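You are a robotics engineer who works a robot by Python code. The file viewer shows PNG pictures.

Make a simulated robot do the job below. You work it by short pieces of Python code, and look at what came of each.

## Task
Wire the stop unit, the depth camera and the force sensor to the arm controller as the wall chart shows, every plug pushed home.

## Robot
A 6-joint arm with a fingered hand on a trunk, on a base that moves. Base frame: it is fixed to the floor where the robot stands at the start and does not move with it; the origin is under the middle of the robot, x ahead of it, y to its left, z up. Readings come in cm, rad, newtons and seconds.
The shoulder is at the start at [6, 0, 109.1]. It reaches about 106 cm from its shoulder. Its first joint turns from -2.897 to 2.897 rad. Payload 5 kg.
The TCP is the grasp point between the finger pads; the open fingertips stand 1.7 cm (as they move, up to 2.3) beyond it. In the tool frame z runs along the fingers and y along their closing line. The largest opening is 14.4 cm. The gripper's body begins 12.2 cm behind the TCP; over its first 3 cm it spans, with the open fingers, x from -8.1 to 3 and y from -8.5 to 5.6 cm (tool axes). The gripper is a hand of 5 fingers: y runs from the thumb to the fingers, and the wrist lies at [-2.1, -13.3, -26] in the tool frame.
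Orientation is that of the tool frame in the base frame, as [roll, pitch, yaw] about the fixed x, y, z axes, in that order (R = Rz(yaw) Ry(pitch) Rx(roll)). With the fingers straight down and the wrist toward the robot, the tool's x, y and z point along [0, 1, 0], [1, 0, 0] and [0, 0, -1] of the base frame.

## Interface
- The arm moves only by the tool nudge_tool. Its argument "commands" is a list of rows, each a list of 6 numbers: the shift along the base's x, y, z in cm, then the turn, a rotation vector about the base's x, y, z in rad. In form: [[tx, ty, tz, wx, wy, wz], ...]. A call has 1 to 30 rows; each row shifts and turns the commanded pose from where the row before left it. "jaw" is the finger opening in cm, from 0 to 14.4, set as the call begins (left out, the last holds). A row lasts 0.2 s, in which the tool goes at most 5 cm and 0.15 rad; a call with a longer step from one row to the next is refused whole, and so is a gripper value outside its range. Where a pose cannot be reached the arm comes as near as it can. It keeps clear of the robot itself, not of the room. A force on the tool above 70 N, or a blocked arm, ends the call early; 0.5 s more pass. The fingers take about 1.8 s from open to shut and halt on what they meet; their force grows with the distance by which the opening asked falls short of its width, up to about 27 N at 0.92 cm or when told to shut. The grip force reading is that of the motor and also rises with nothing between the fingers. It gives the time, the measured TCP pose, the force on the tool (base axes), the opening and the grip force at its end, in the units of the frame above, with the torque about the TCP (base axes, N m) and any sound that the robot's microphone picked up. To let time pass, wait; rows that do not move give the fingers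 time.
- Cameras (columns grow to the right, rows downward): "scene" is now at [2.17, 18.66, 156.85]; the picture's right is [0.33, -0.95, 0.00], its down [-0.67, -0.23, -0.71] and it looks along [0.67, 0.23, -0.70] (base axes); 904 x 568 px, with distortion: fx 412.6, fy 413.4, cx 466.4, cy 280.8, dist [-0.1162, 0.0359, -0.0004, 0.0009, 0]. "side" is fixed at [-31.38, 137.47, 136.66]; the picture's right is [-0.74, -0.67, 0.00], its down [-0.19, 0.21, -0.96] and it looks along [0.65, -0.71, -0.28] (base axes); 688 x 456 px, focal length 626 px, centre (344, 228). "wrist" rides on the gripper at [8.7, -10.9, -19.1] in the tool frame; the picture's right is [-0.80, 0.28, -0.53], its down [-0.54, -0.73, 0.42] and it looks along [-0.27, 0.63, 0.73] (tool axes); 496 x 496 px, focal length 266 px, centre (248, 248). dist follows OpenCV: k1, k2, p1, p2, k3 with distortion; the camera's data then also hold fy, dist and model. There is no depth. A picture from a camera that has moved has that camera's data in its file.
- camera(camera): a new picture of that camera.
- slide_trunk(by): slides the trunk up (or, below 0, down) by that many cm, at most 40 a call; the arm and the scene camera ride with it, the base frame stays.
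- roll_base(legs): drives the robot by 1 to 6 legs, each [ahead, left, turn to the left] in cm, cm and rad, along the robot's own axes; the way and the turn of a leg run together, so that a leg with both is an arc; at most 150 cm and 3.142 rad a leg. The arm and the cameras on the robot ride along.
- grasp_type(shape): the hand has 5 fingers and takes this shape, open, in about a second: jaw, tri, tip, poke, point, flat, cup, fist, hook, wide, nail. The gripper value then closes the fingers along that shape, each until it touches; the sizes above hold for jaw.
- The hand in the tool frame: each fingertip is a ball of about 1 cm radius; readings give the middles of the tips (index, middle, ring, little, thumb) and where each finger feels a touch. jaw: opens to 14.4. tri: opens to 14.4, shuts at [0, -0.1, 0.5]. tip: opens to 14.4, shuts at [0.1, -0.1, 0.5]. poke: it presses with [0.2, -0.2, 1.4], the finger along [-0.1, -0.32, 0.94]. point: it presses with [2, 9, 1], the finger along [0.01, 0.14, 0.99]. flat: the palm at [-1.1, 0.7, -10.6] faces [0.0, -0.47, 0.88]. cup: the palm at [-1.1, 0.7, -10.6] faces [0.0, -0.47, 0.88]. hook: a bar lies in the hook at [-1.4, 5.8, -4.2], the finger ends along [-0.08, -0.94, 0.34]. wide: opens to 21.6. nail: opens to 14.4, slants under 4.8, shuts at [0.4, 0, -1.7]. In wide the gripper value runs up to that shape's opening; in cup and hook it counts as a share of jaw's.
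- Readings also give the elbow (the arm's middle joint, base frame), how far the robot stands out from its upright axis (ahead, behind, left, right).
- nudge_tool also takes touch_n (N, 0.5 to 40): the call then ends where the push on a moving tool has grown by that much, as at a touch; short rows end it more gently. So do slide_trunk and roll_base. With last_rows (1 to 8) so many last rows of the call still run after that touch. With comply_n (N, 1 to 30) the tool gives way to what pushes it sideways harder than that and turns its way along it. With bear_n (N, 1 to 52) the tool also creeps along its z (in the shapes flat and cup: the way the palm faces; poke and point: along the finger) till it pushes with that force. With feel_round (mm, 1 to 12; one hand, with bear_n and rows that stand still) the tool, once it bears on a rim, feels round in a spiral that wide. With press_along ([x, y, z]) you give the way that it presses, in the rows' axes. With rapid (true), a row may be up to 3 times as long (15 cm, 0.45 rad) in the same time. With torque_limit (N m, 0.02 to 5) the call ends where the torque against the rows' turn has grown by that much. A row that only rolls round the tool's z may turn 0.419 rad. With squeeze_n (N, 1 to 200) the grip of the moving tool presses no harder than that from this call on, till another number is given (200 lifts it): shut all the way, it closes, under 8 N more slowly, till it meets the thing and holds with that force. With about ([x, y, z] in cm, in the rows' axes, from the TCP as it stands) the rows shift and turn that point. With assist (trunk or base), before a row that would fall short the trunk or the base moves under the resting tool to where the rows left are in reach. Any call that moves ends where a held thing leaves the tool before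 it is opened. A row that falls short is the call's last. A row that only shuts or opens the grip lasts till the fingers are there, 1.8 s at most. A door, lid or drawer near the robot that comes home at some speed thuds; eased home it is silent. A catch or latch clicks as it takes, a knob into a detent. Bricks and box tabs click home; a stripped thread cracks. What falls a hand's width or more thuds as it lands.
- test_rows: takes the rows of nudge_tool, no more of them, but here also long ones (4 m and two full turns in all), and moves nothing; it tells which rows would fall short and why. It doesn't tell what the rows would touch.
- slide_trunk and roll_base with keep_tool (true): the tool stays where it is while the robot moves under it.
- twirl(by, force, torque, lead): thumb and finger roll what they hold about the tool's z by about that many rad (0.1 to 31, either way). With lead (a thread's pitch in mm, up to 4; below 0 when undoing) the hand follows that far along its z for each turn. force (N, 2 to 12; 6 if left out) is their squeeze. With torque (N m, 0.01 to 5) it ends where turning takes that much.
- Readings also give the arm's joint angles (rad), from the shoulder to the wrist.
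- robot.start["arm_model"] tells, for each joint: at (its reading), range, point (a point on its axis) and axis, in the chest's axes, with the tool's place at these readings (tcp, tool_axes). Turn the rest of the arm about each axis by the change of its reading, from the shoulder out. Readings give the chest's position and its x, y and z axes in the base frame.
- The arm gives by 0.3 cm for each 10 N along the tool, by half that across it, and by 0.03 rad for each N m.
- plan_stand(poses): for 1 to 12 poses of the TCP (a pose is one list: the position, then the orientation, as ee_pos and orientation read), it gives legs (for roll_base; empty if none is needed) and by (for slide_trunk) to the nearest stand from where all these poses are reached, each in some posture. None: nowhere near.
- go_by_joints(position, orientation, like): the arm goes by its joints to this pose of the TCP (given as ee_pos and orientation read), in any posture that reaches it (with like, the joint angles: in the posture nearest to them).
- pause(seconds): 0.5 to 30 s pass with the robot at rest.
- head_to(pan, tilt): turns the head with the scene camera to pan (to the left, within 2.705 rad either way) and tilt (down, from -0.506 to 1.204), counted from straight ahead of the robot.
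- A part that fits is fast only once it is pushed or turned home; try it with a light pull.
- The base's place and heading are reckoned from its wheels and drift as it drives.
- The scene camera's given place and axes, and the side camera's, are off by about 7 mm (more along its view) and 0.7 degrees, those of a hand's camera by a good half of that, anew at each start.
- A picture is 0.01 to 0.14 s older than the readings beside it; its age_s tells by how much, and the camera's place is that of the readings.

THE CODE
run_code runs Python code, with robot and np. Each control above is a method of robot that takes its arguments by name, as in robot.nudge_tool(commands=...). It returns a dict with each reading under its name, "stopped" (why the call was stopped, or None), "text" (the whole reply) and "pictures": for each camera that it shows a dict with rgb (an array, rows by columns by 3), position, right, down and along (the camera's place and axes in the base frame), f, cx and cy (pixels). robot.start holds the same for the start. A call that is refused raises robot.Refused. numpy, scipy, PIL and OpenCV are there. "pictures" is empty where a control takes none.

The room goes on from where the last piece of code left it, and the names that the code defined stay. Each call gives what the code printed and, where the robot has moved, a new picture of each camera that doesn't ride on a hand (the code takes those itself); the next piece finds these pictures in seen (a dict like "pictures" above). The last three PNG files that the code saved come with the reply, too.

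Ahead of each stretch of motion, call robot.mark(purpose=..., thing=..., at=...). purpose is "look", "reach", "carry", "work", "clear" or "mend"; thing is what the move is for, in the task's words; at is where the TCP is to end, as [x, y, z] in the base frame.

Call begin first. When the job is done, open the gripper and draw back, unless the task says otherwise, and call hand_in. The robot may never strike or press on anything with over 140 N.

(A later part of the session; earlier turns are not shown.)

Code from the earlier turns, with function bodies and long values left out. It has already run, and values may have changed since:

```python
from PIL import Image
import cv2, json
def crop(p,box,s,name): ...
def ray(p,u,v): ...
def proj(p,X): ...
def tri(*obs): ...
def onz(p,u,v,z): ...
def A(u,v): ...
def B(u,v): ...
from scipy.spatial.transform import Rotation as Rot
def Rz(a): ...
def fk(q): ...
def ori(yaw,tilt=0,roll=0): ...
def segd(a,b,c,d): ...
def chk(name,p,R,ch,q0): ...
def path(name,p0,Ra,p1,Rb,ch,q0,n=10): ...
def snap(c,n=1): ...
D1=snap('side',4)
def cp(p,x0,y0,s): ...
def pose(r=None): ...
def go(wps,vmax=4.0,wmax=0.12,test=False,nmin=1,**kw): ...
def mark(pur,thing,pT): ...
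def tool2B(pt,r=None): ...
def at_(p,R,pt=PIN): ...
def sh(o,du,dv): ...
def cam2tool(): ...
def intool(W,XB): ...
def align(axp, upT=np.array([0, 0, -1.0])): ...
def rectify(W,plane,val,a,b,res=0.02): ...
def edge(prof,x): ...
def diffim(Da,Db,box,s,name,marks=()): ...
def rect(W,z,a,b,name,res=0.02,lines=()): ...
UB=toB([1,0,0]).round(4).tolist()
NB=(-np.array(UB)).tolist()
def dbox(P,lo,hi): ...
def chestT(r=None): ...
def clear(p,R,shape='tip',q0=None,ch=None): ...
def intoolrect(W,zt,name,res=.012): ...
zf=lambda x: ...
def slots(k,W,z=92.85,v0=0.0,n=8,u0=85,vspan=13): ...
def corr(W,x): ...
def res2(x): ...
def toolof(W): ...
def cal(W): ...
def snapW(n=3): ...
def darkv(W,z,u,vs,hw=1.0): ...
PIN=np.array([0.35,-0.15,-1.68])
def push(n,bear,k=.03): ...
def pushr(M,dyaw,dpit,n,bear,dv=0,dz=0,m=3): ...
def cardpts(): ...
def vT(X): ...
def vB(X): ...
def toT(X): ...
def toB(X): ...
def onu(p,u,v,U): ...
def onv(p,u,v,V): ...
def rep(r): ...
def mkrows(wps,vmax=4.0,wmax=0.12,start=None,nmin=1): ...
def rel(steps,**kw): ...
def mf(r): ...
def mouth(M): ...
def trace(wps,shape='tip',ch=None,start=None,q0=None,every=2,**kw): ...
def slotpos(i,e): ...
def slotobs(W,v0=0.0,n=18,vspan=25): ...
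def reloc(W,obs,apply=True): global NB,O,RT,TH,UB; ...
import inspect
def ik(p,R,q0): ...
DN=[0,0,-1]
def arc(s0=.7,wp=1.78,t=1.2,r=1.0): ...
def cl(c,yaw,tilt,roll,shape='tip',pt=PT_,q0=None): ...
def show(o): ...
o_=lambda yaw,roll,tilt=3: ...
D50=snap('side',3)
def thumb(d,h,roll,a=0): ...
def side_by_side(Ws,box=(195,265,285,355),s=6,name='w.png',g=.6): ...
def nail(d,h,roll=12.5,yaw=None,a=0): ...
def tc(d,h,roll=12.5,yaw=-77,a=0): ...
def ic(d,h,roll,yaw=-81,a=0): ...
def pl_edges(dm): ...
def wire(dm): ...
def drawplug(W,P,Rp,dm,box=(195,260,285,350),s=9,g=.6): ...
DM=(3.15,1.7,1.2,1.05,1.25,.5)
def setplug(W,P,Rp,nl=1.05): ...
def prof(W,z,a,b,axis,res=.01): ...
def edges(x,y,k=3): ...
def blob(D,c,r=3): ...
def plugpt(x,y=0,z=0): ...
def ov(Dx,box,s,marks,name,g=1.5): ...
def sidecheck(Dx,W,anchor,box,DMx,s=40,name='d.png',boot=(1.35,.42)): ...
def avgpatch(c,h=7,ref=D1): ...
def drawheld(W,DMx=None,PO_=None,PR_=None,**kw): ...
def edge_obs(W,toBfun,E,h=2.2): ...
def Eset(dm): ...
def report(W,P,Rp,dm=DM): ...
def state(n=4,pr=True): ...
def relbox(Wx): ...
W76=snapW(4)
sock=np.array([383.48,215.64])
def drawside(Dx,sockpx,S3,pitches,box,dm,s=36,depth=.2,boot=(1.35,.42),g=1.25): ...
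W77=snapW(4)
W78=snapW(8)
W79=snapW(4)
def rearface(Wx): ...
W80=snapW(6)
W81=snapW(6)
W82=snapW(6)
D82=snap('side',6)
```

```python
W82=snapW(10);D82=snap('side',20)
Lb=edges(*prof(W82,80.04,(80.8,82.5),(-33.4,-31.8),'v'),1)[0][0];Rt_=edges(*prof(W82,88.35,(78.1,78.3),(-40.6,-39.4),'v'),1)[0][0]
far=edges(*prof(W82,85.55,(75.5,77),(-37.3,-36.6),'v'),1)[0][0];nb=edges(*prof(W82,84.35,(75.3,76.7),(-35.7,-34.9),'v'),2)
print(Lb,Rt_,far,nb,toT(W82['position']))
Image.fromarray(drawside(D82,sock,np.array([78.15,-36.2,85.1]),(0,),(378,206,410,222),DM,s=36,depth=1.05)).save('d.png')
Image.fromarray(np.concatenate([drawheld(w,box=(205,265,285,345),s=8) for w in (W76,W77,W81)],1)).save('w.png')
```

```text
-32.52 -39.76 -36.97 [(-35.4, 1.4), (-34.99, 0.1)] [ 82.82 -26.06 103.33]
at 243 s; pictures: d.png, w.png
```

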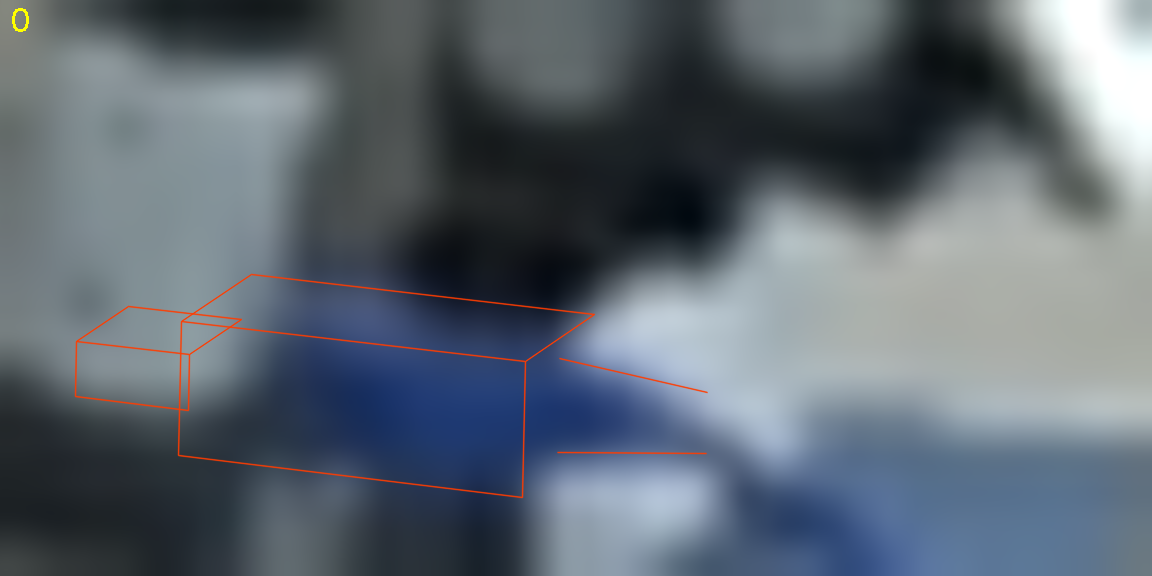

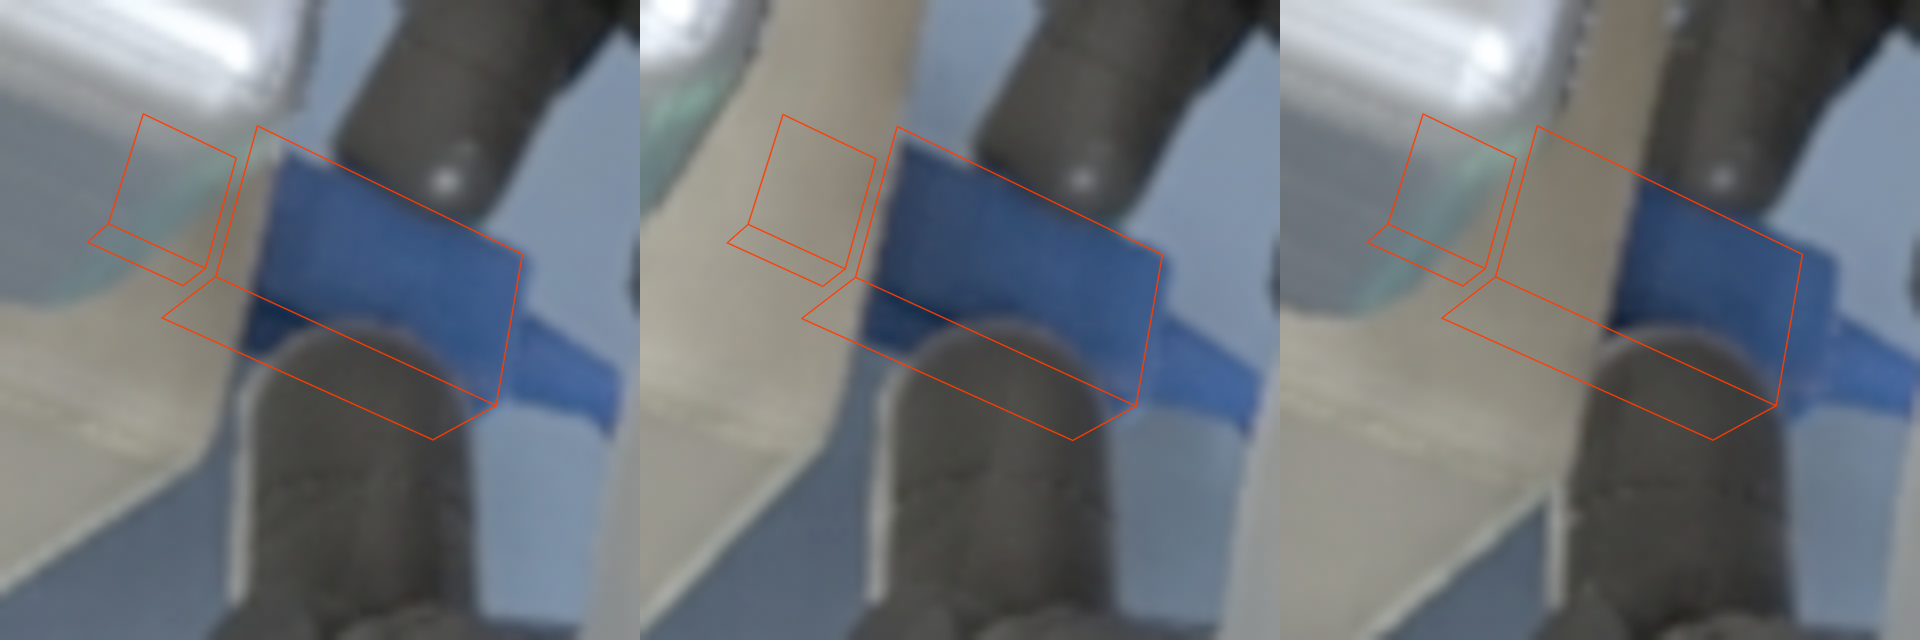

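```python
TIP=None
p,R=pose()
wps=[(p+[-.6,0,2.5],o_(-5,-1,10.5)),at_((75.6,-32,89.3),o_(-4,0,11),PIN),at_((75.6,-22,89),o_(-2,0,13),PIN),at_((76.1,-12.6,86),o_(0,0,16),PIN)]
trace(wps,'nail',every=1,vmax=3.5)
for tl in (14,17,20):
    print(tl,show(clear(*at_((76.6,-12.5,81.6),o_(0,0,tl),PIN),'nail')),show(clear(*at_((72,-12.5,81.2),o_(0,0,tl),PIN),'nail')),show(clear(*at_((72,-12.5,81.2),o_(0,0,4),PIN),'nail')))
```

```text
0 [ 76.5 -36.2  84.8] [-0.24  0.89  0.    1.49 -1.22  0.99  2.06] err 0.0 card 3.0 0 box 0.9 21 wall 10.7
1 [ 75.9 -35.6  86.6] [-0.24  0.84  0.    1.53 -1.22  1.    2.05] err 0.0 card 2.7 1 box 1.6 21 wall 11.4
2 [ 75.6 -32.1  87.6] [-0.3   0.8   0.    1.57 -1.2   1.01  2.07] err 0.0 card 2.8 2 box 1.2 19 wall 12.1
3 [ 75.6 -29.   87.5] [-0.35  0.79  0.    1.59 -1.2   1.02  2.11] err 0.0 card 3.1 1 box 1.2 19 wall 12.4
4 [ 75.6 -25.7  87.5] [-0.4   0.79  0.    1.6  -1.2   1.04  2.15] err 0.0 card 3.2 1 box 1.3 19 wall 12.8
5 [ 75.6 -22.5  87.3] [-0.46  0.79  0.    1.6  -1.2   1.05  2.19] err 0.0 card 3.4 1 box 1.4 19 wall 13.1
6 [ 75.7 -19.4  86.9] [-0.51  0.8   0.    1.6  -1.21  1.07  2.23] err 0.0 card 3.5 1 box 1.4 20 wall 13.4
7 [ 75.9 -16.3  85.9] [-0.56  0.83  0.    1.58 -1.22  1.07  2.28] err 0.0 card 3.3 0 box 1.2 20 wall 13.7
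8 [ 76.1 -13.8  84.8] [-0.6   0.86  0.    1.56 -1.22  1.08  2.32] err 0.0 card 3.1 0 box 1.0 20 wall 13.9
9 [ 76.2 -12.7  84.3] [-0.62  0.88  0.    1.55 -1.22  1.08  2.33] err 0.0 card 3.0 0 box 0.9 20 wall 14.0
14 ([-0.61, 0.99, 0.0, 1.46, -1.21, 1.08, 2.32], 0.0, 1.6, 24, 0.3, 20, 12.8) ([-0.64, 0.91, 0.0, 1.64, -1.25, 1.02, 2.45], 0.0, -1.5, 22, 4.9, 20, 17.4) ([-0.62, 0.96, 0.0, 1.49, -1.1, 1.18, 2.11], 0.0, 0.2, 11, 3.9, 17, 14.2)
17 ([-0.62, 0.97, 0.0, 1.51, -1.26, 1.04, 2.43], 0.0, 0.7, 24, 0.5, 20, 13.8) ([-0.64, 0.9, 0.0, 1.68, -1.3, 0.99, 2.56], 0.0, -2.7, 22, 5.1, 20, 18.4) ([-0.62, 0.96, 0.0, 1.49, -1.1, 1.18, 2.11], 0.0, 0.2, 11, 3.9, 17, 14.2)
20 ([-0.63, 0.96, 0.0, 1.55, -1.32, 1.0, 2.54], 0.0, -0.3, 23, 0.6, 19, 14.8) ([-0.65, 0.9, 0.0, 1.71, -1.37, 0.96, 2.67], 0.0, -3.7, 22, 5.2, 19, 19.4) ([-0.62, 0.96, 0.0, 1.49, -1.1, 1.18, 2.11], 0.0, 0.2, 11, 3.9, 17, 14.2)
at 243 s; pictures: none, as the robot has not moved
```

```python
p,R=pose()
w1=(p+[-.7,0,2.6],o_(-5,-1,10.5))
wps=[w1,at_((75.4,-32,89.5),o_(-4,0,11),PIN),at_((75.4,-22,89.2),o_(-2,0,12),PIN),at_((75.7,-11.6,86.2),o_(0,0,13),PIN)]
rows=mkrows(wps,vmax=3.5)
mark('clear','blue plug in the depth camera',w1[0]);r=robot.nudge_tool(commands=rows[:2])
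mark('reach','second blue plug',wps[-1][0]);r=rep(robot.nudge_tool(commands=rows[2:],jaw=0.3))
W83=snapW(6);crop(W83,(0,0,496,496),2,'w.png');rect(W83,81.75,(62,79),(-22,3),'r.png',res=0.022)
D83=snap('side',6);crop(D83,(280,190,430,300),7,'d.png')
```

```text
t 245.6 TCP [ 75.76 -11.63  84.49] yaw -0.1 z [ 0.23  0.   -0.97] F [-0.16  0.16 -1.5 ] M [-0.04  0.02 -0.02] w 0.3 g 0.1
   tips [0.59, 0.77, -1.8] [0.41, -1.09, -2.05] = [ 75.93 -12.41  86.37] [ 75.7  -10.55  86.58] q [-0.625, 0.885, 0.0, 1.51, -1.171, 1.131, 2.232]
at 246 s; pictures: scene, side, w.png, r.png, d.png
```

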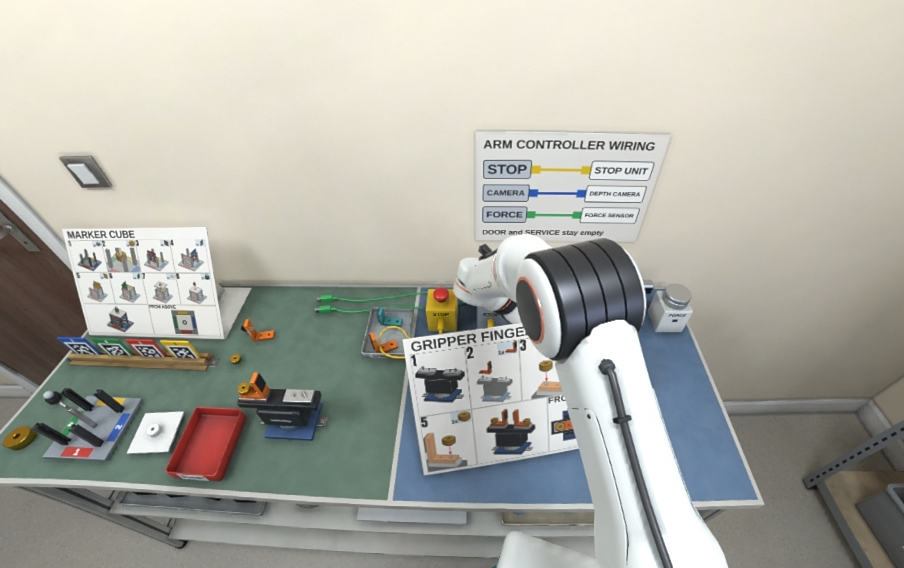

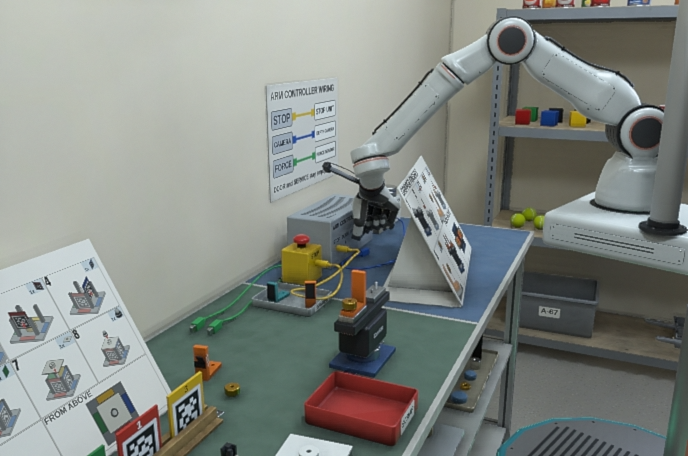

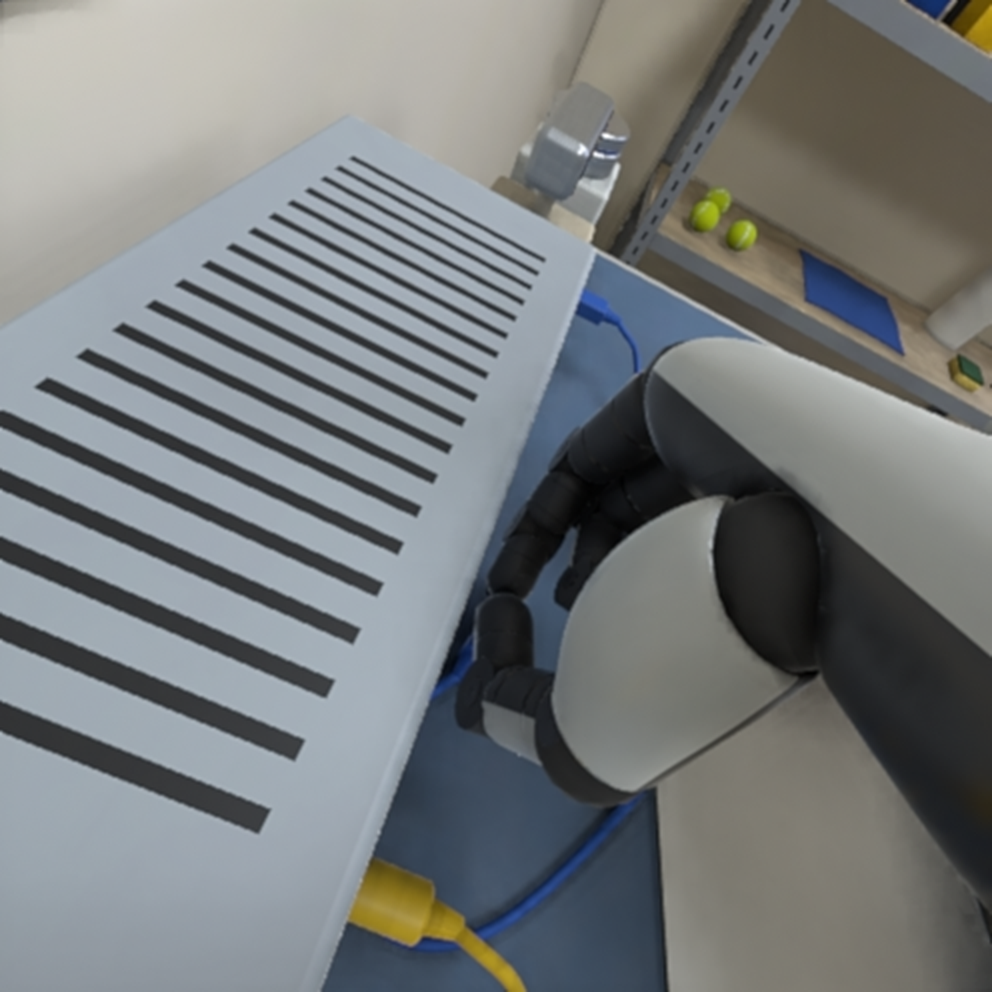

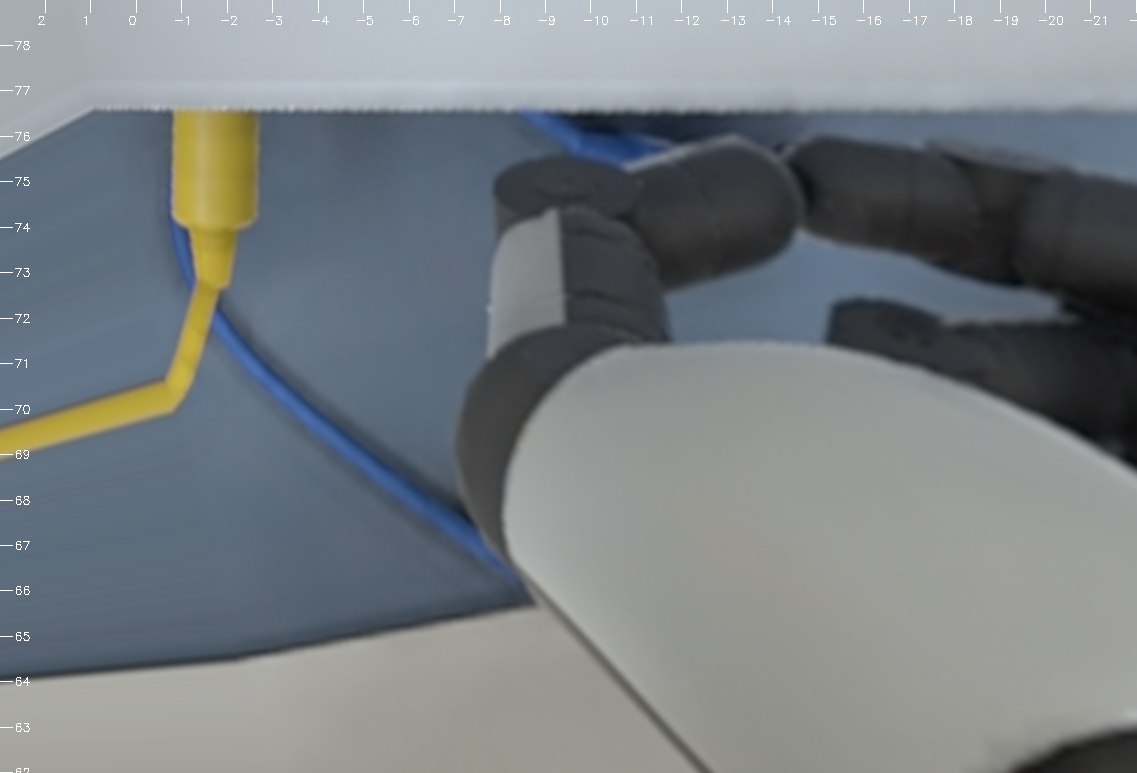

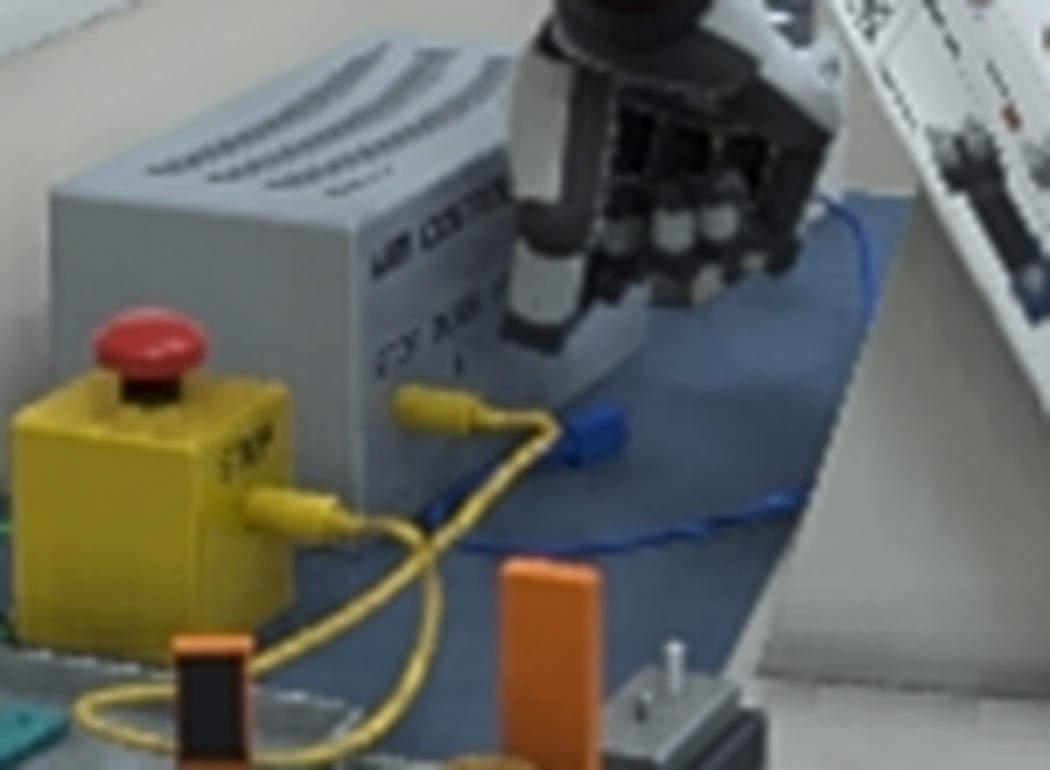

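```python
obs=slotobs(W83,v0=-1.83);x=reloc(W83,obs,apply=False)
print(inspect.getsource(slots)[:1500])
D83=snap('side',16)
def wireside(Dx,P,Rp,dm,box,s=30,off=(-1.36,-3.05),g=1.5,boot=(1.35,.42)):
    x0,y0,x1,y1=box
    im=cv2.resize(np.clip(Dx['rgb'][y0:y1,x0:x1]*g,0,255).astype(np.uint8),None,fx=s,fy=s,interpolation=cv2.INTER_CUBIC)
    if P is not None:
        L,w,t=dm[:3];C=np.array([[x,y,z] for x in (0,-L) for y in (-w/2,w/2) for z in (-t/2,t/2)])
        E=[(C[i],C[j]) for i in range(8) for j in range(i) if np.count_nonzero(C[i]-C[j])==1]+[(np.array([-L,0,0]),np.array([-L-boot[0],0,0]))]
        for e in E:
            uv=(proj(Dx,toB(np.array(e)@Rp.T+P))+off+.5-box[:2])*s
            cv2.line(im,tuple(uv[0].astype(int)),tuple(uv[1].astype(int)),(255,60,0),1,cv2.LINE_AA)
    return im
Rst=Rz(np.radians(-88))@Rot.from_rotvec([np.pi/2,0,0]).as_matrix();Pb=np.array([74.6,-13.95,80.9])
box=(350,240,378,264)
Image.fromarray(np.concatenate([wireside(d_,Pb,Rst,DM,box,s=22) for d_ in (D1,D50,D83)],1)).save('d.png')
```

```text
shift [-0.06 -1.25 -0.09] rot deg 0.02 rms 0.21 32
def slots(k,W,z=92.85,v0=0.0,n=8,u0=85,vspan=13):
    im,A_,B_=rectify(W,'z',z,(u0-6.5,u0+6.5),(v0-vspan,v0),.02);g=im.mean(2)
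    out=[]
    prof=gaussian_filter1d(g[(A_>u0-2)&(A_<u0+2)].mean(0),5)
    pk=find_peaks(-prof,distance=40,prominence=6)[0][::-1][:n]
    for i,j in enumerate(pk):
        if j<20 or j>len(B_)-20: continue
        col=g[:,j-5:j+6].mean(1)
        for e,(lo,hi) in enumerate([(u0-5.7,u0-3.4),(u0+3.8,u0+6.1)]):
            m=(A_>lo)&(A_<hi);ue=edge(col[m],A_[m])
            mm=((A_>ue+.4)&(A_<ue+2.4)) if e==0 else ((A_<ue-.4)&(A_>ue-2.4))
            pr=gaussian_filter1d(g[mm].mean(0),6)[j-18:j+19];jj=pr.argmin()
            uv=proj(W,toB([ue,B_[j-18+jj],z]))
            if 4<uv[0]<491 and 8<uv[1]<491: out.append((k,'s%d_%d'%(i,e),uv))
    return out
at 246 s; pictures: d.png
```

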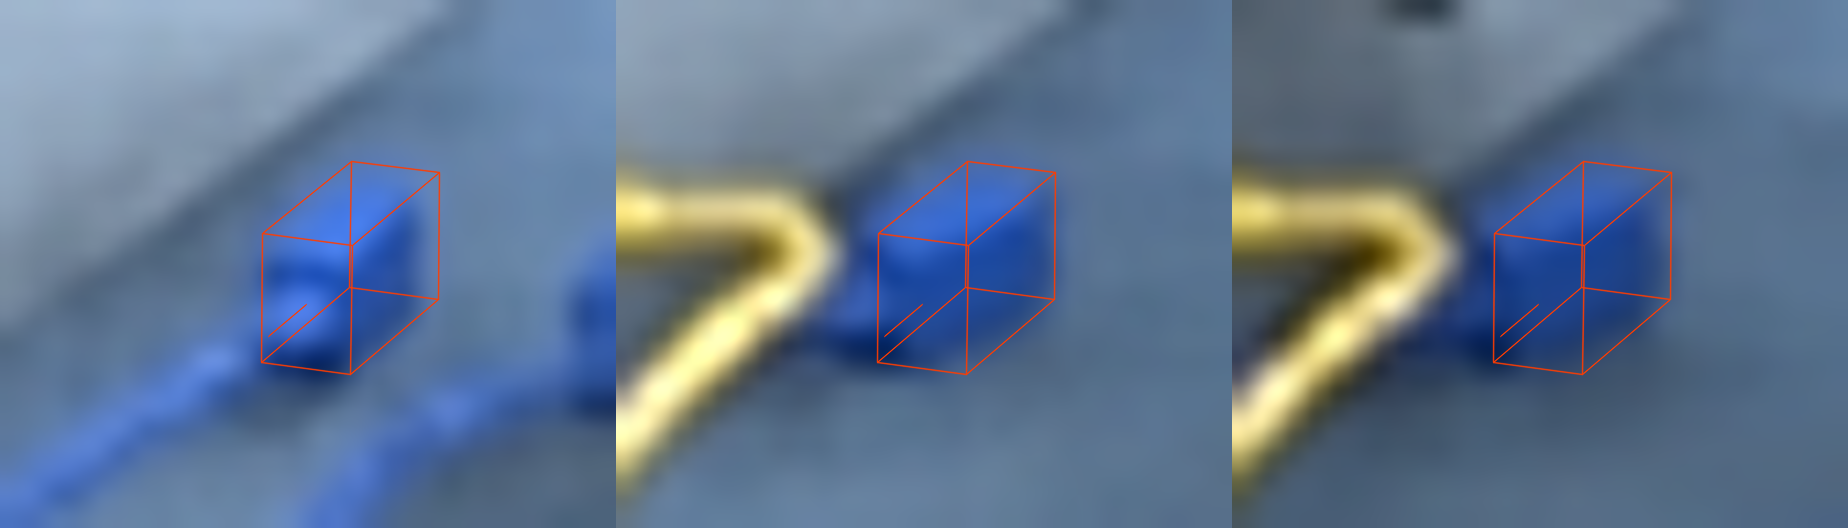

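```python
obs=slotobs(W83,v0=0.0);x=reloc(W83,obs,apply=True)
print(pose()[0],'face',edges(*prof(W83,93.05,(77.8,79),(-15,-5),'u'),2))
SH=np.array([.5,-.15,-1.9])   # middle of the shut tips
for c,yaw,tl in [((76.55,-12.2,82.0),0,12),((75.0,-12.1,82.5),0,9),((74,-11.8,81.25),-4,4),((71.9,-11.2,81.25),-10,0)]:
    print(c,show(clear(*at_(c,o_(yaw,-2,tl),SH),'nail')))
im,A_,B_=rectify(W83,'z',86.5,(73,79),(-20,-4),.02)
rect(W83,86.45,(72,79),(-20,-4),'r.png',res=0.016)
```

```text
shift [-0.06 -0.05 -0.09] rot deg 0.02 rms 0.22 31
[ 75.83 -11.57  84.49] face [(77.86, 0.7), (78.26, 9.3)]
(76.55, -12.2, 82.0) ([-0.62, 1.01, 0.0, 1.42, -1.21, 1.15, 2.25], 0.0, 2.1, 24, 0.3, 20, 12.3)
(75.0, -12.1, 82.5) ([-0.63, 0.99, 0.0, 1.44, -1.18, 1.18, 2.18], 0.0, 2.4, 24, 1.7, 20, 12.9)
(74, -11.8, 81.25) ([-0.63, 1.05, 0.0, 1.33, -1.11, 1.31, 2.06], 0.0, 2.3, 11, 1.8, 17, 11.5)
(71.9, -11.2, 81.25) ([-0.63, 1.07, 0.0, 1.28, -1.05, 1.45, 1.99], 0.0, 2.3, 11, 2.9, 15, 11.4)
at 246 s; pictures: r.png
```

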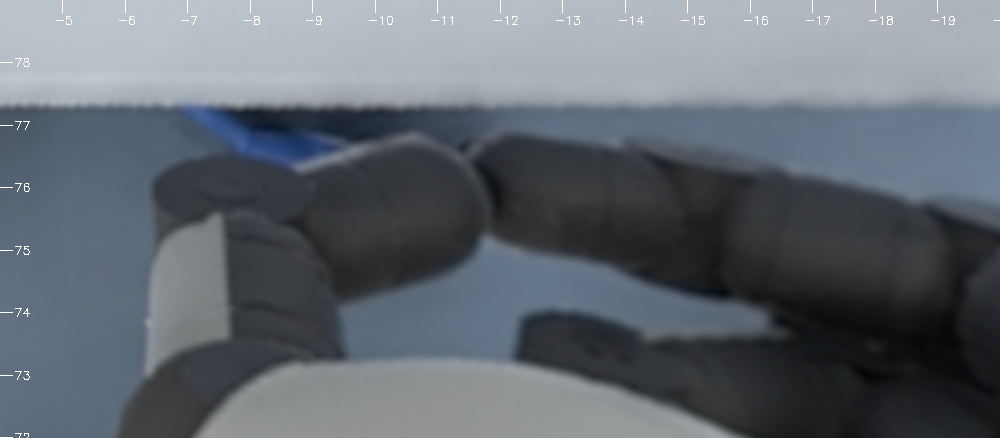

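```python
def sh(u,v,h,yaw=0,tl=12): return at_((u,v,80.04+h),o_(yaw,-2,tl),SH)
wps=[sh(76.7,-12.1,4.2,0,12.5),sh(76.85,-12.2,2.6),sh(76.8,-12.2,1.85)]
mark('work','second blue plug, tip it flat and rake it out',sh(71.9,-11.3,1.2,-10,0)[0])
r=go(wps,vmax=.9,touch_n=4)
if not r['stopped']:
    r=go([sh(76.3,-12.2,1.95),sh(75.85,-12.2,2.2,0,11.5),sh(75.45,-12.2,2.42,0,11),sh(75.05,-12.2,2.55,0,10.5)],vmax=.25)
W84=snapW(4);D84=snap('side',8);rect(W84,81.3,(68,79),(-20,-4),'r.png',res=0.016)
Image.fromarray(np.concatenate([wireside(d_,Pb,Rst,DM,(346,232,384,266),s=22) for d_ in (D83,D84)],1)).save('d.png')
```

```text
t 248.0 TCP [ 76.83 -12.61  79.99] yaw 0.5 z [ 0.2  -0.04 -0.98] F [ 0.1  -0.35  0.2 ] M [ 0.02  0.02 -0.01] w 0.21 g 0.2
   tips [0.55, 1.28, -1.49] [0.24, -1.39, -1.83] = [ 77.06 -13.83  81.61] [ 76.69 -11.15  81.77] q [-0.62, 1.019, 0.0, 1.401, -1.215, 1.159, 2.236]
   > touch: [-, -, -, -, [-0.84, -1.29, -2.04]]
t 250.3 TCP [ 74.89 -12.37  80.53] yaw 0.4 z [ 0.19 -0.03 -0.98] F [-0.09 -0.29 -0.5 ] M [-0.01  0.    0.  ] w 0.21 g 0.0
   tips [0.55, 1.28, -1.49] [0.24, -1.39, -1.83] = [ 75.15 -13.6   82.14] [ 74.78 -10.92  82.32] q [-0.627, 0.97, 0.0, 1.473, -1.199, 1.15, 2.241]
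at 250 s; pictures: scene, side, r.png, d.png
```

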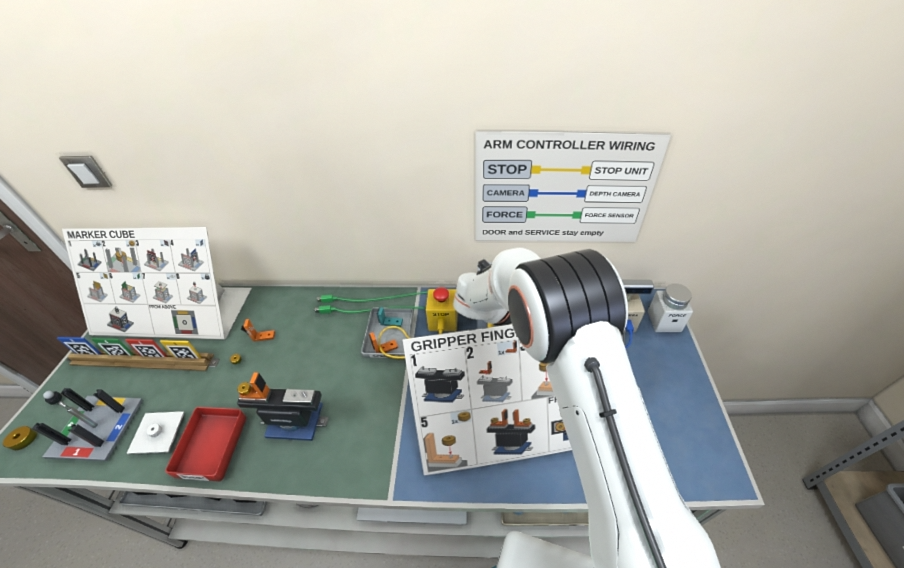

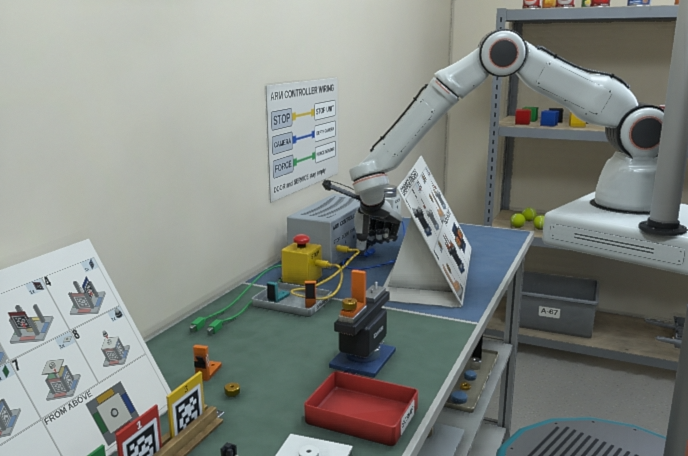

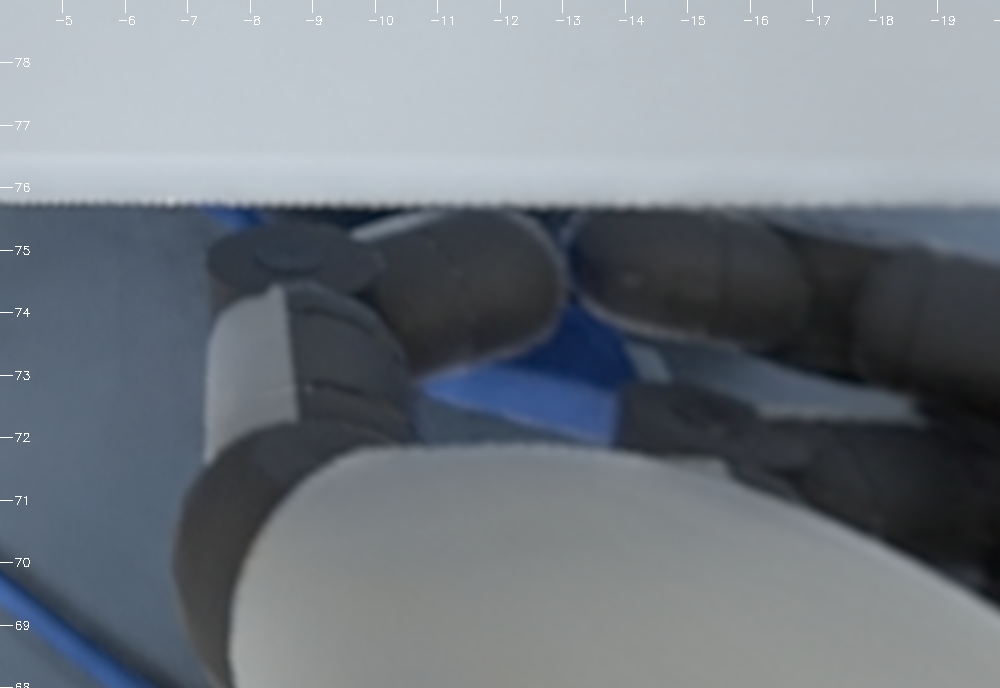

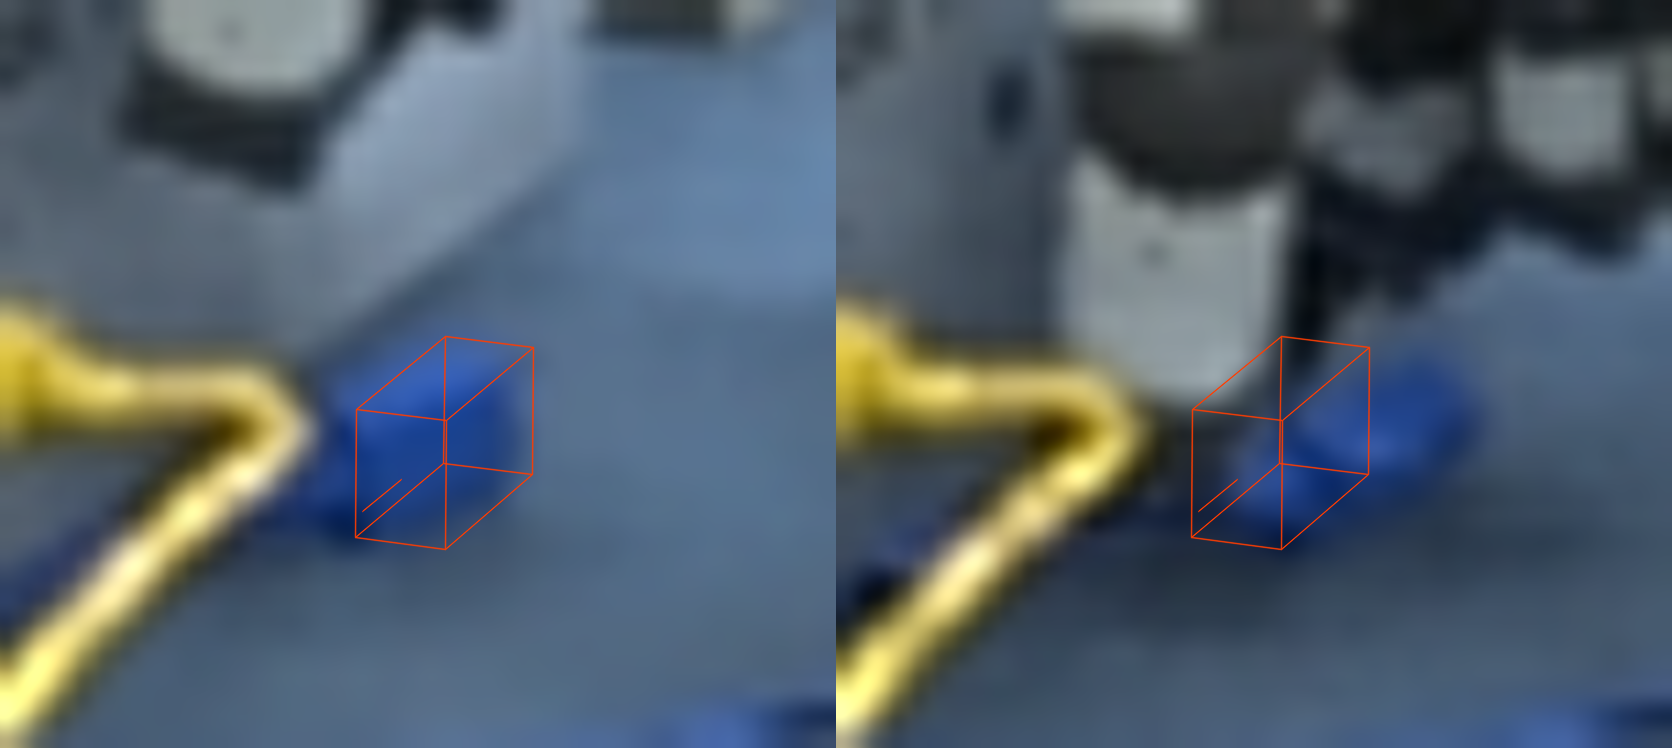

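```python
SH=np.array([.4,-.05,-1.66])
r=go([sh(74.6,-12.25,2.42,0,10),sh(74.15,-12.25,2.56,-1,9),sh(73.7,-12.25,2.55,-2,8)],vmax=.22)
W85=snapW(4);D85=snap('side',8);rect(W85,81.3,(68,79),(-20,-4),'r.png',res=0.016)
Image.fromarray(np.concatenate([wireside(d_,Pb,Rst,DM,(346,232,384,266),s=22) for d_ in (D84,D85)],1)).save('d.png')
```

```text
t 252.6 TCP [ 73.53 -12.28  81.01] yaw -1.2 z [ 0.14 -0.04 -0.99] F [-0.48  0.47  0.5 ] M [-0.03 -0.01  0.  ] w 0.21 g 0.0
   tips [0.55, 1.28, -1.49] [0.24, -1.39, -1.83] = [ 73.84 -13.52  82.6 ] [ 73.55 -10.83  82.81] q [-0.63, 0.962, 0.0, 1.468, -1.155, 1.203, 2.176]
at 253 s; pictures: scene, side, r.png, d.png
```

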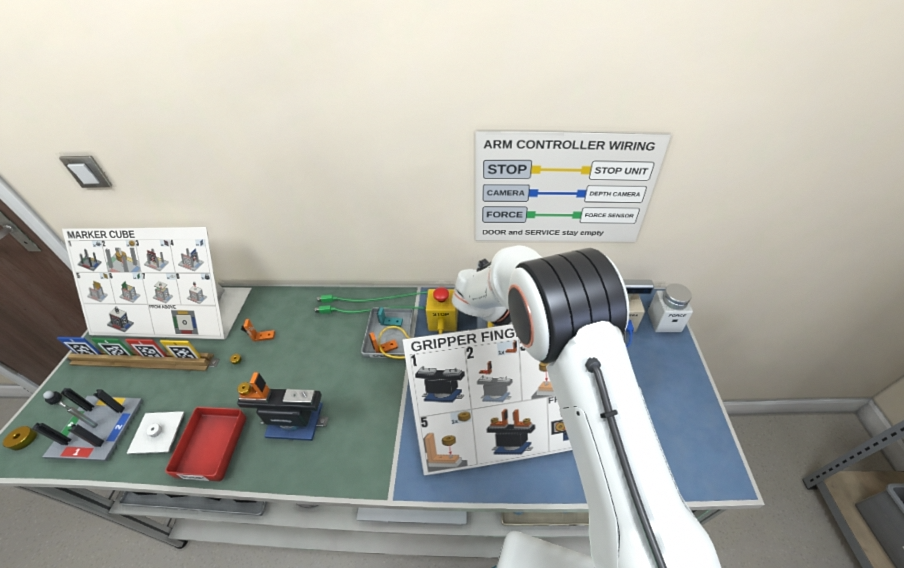

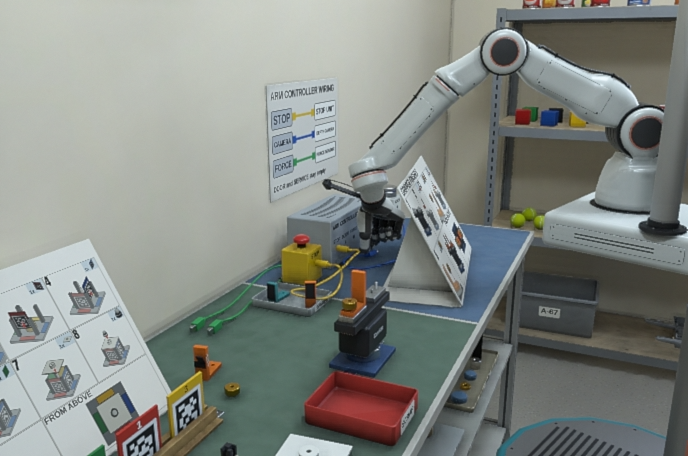

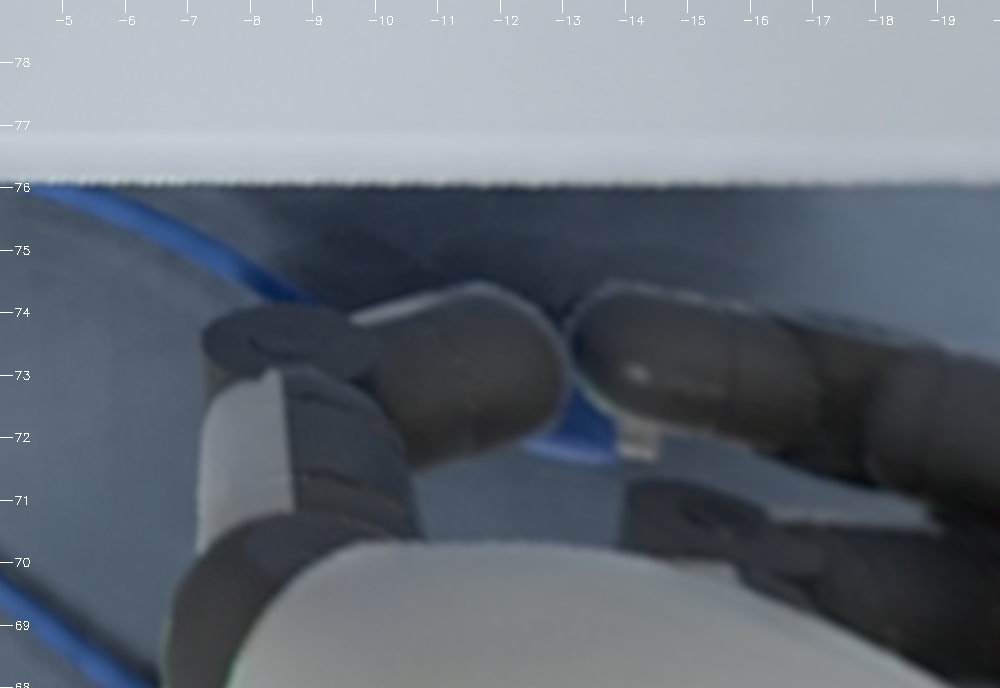

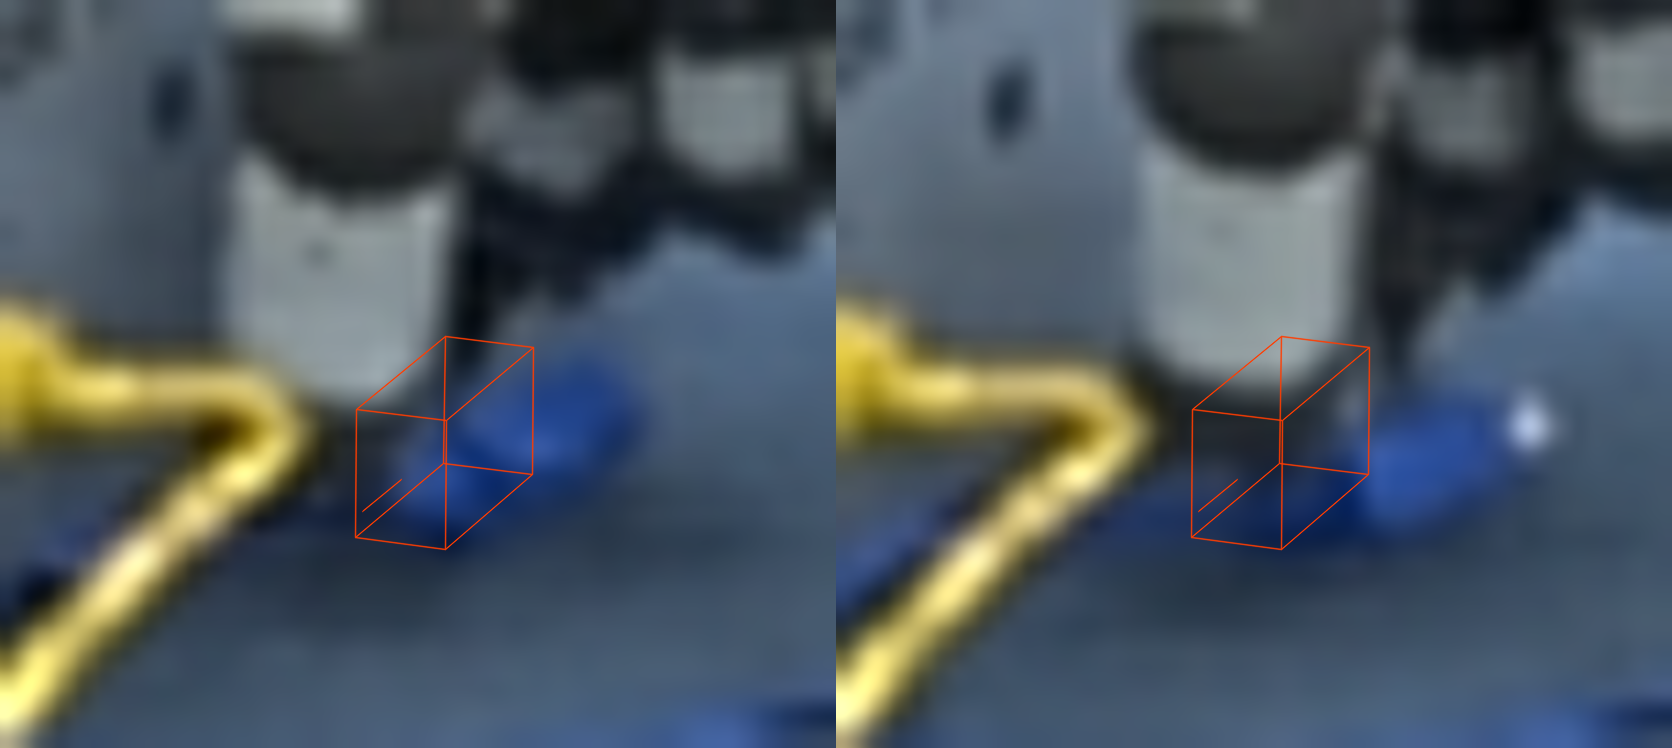

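```python
r=go([sh(73.1,-12.4,2.55,-3,6.5),sh(72.45,-12.55,2.2,-5,4.5)],vmax=.25)
r=rel([[0,0,0]]*4,bear_n=2.5,press_along=DN);print(mf(r))
W86=snapW(4);D86=snap('side',8);rect(W86,81.24,(66,77),(-20,-4),'r.png',res=0.016)
Image.fromarray(np.concatenate([wireside(d_,Pb,Rst,DM,(346,232,384,266),s=22) for d_ in (D85,D86)],1)).save('d.png')
print(show(clear(*pose(),'nail')))
for c,yaw,tl in [((71.3,-12.2,82.2),-12,1),((70.2,-11.8,82.2),-20,0),((70.2,-11.8,82.2),-28,0)]:
    print(c,show(clear(*at_(c,o_(yaw,-2,tl),SH),'nail')))
```

```text
t 255.0 TCP [ 72.13 -12.61  80.65] yaw -5.1 z [ 0.08 -0.04 -1.  ] F [ 0.86 -0.27  3.  ] M [ 0.02 -0.01 -0.01] w 0.29 g 0.0
   tips [0.47, 1.24, -1.57] [0.24, -1.39, -1.83] = [ 72.36 -13.82  82.29] [ 72.35 -11.17  82.45] q [-0.621, 0.984, 0.0, 1.426, -1.107, 1.288, 2.108]
   > touch: [[0.98, 0.61, -0.48], -, -, -, [-0.02, -0.78, -0.74]]
t 256.2 TCP [ 72.1  -12.62  80.62] yaw -5.1 z [ 0.08 -0.04 -1.  ] F [0.02 0.73 1.9 ] M [0.03 0.   0.  ] w 0.44 g 0.0
   tips [0.47, 1.24, -1.57] [0.24, -1.39, -1.83] = [ 72.34 -13.84  82.26] [ 72.33 -11.19  82.42] q [-0.621, 0.984, 0.0, 1.426, -1.107, 1.288, 2.107]
   > touch: [[0.98, 0.61, -0.62], -, -, -, [-0.01, -0.92, -0.68]]
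[0.55 0.16 1.9 ]
([-0.62, 0.99, 0.0, 1.42, -1.11, 1.29, 2.1], 0.0, 1.1, 11, 3.3, 17, 13.0)
(71.3, -12.2, 82.2) ([-0.62, 1.03, 0.0, 1.32, -1.05, 1.45, 2.02], 0.0, 1.6, 11, 3.5, 17, 11.8)
(70.2, -11.8, 82.2) ([-0.62, 1.07, 0.0, 1.26, -1.01, 1.56, 2.03], 0.0, 2.4, 12, 4.0, 17, 11.4)
(70.2, -11.8, 82.2) ([-0.6, 1.11, 0.0, 1.16, -0.99, 1.67, 2.05], 0.0, 2.8, 20, 3.6, 17, 10.4)
at 256 s; pictures: scene, side, r.png, d.png
```

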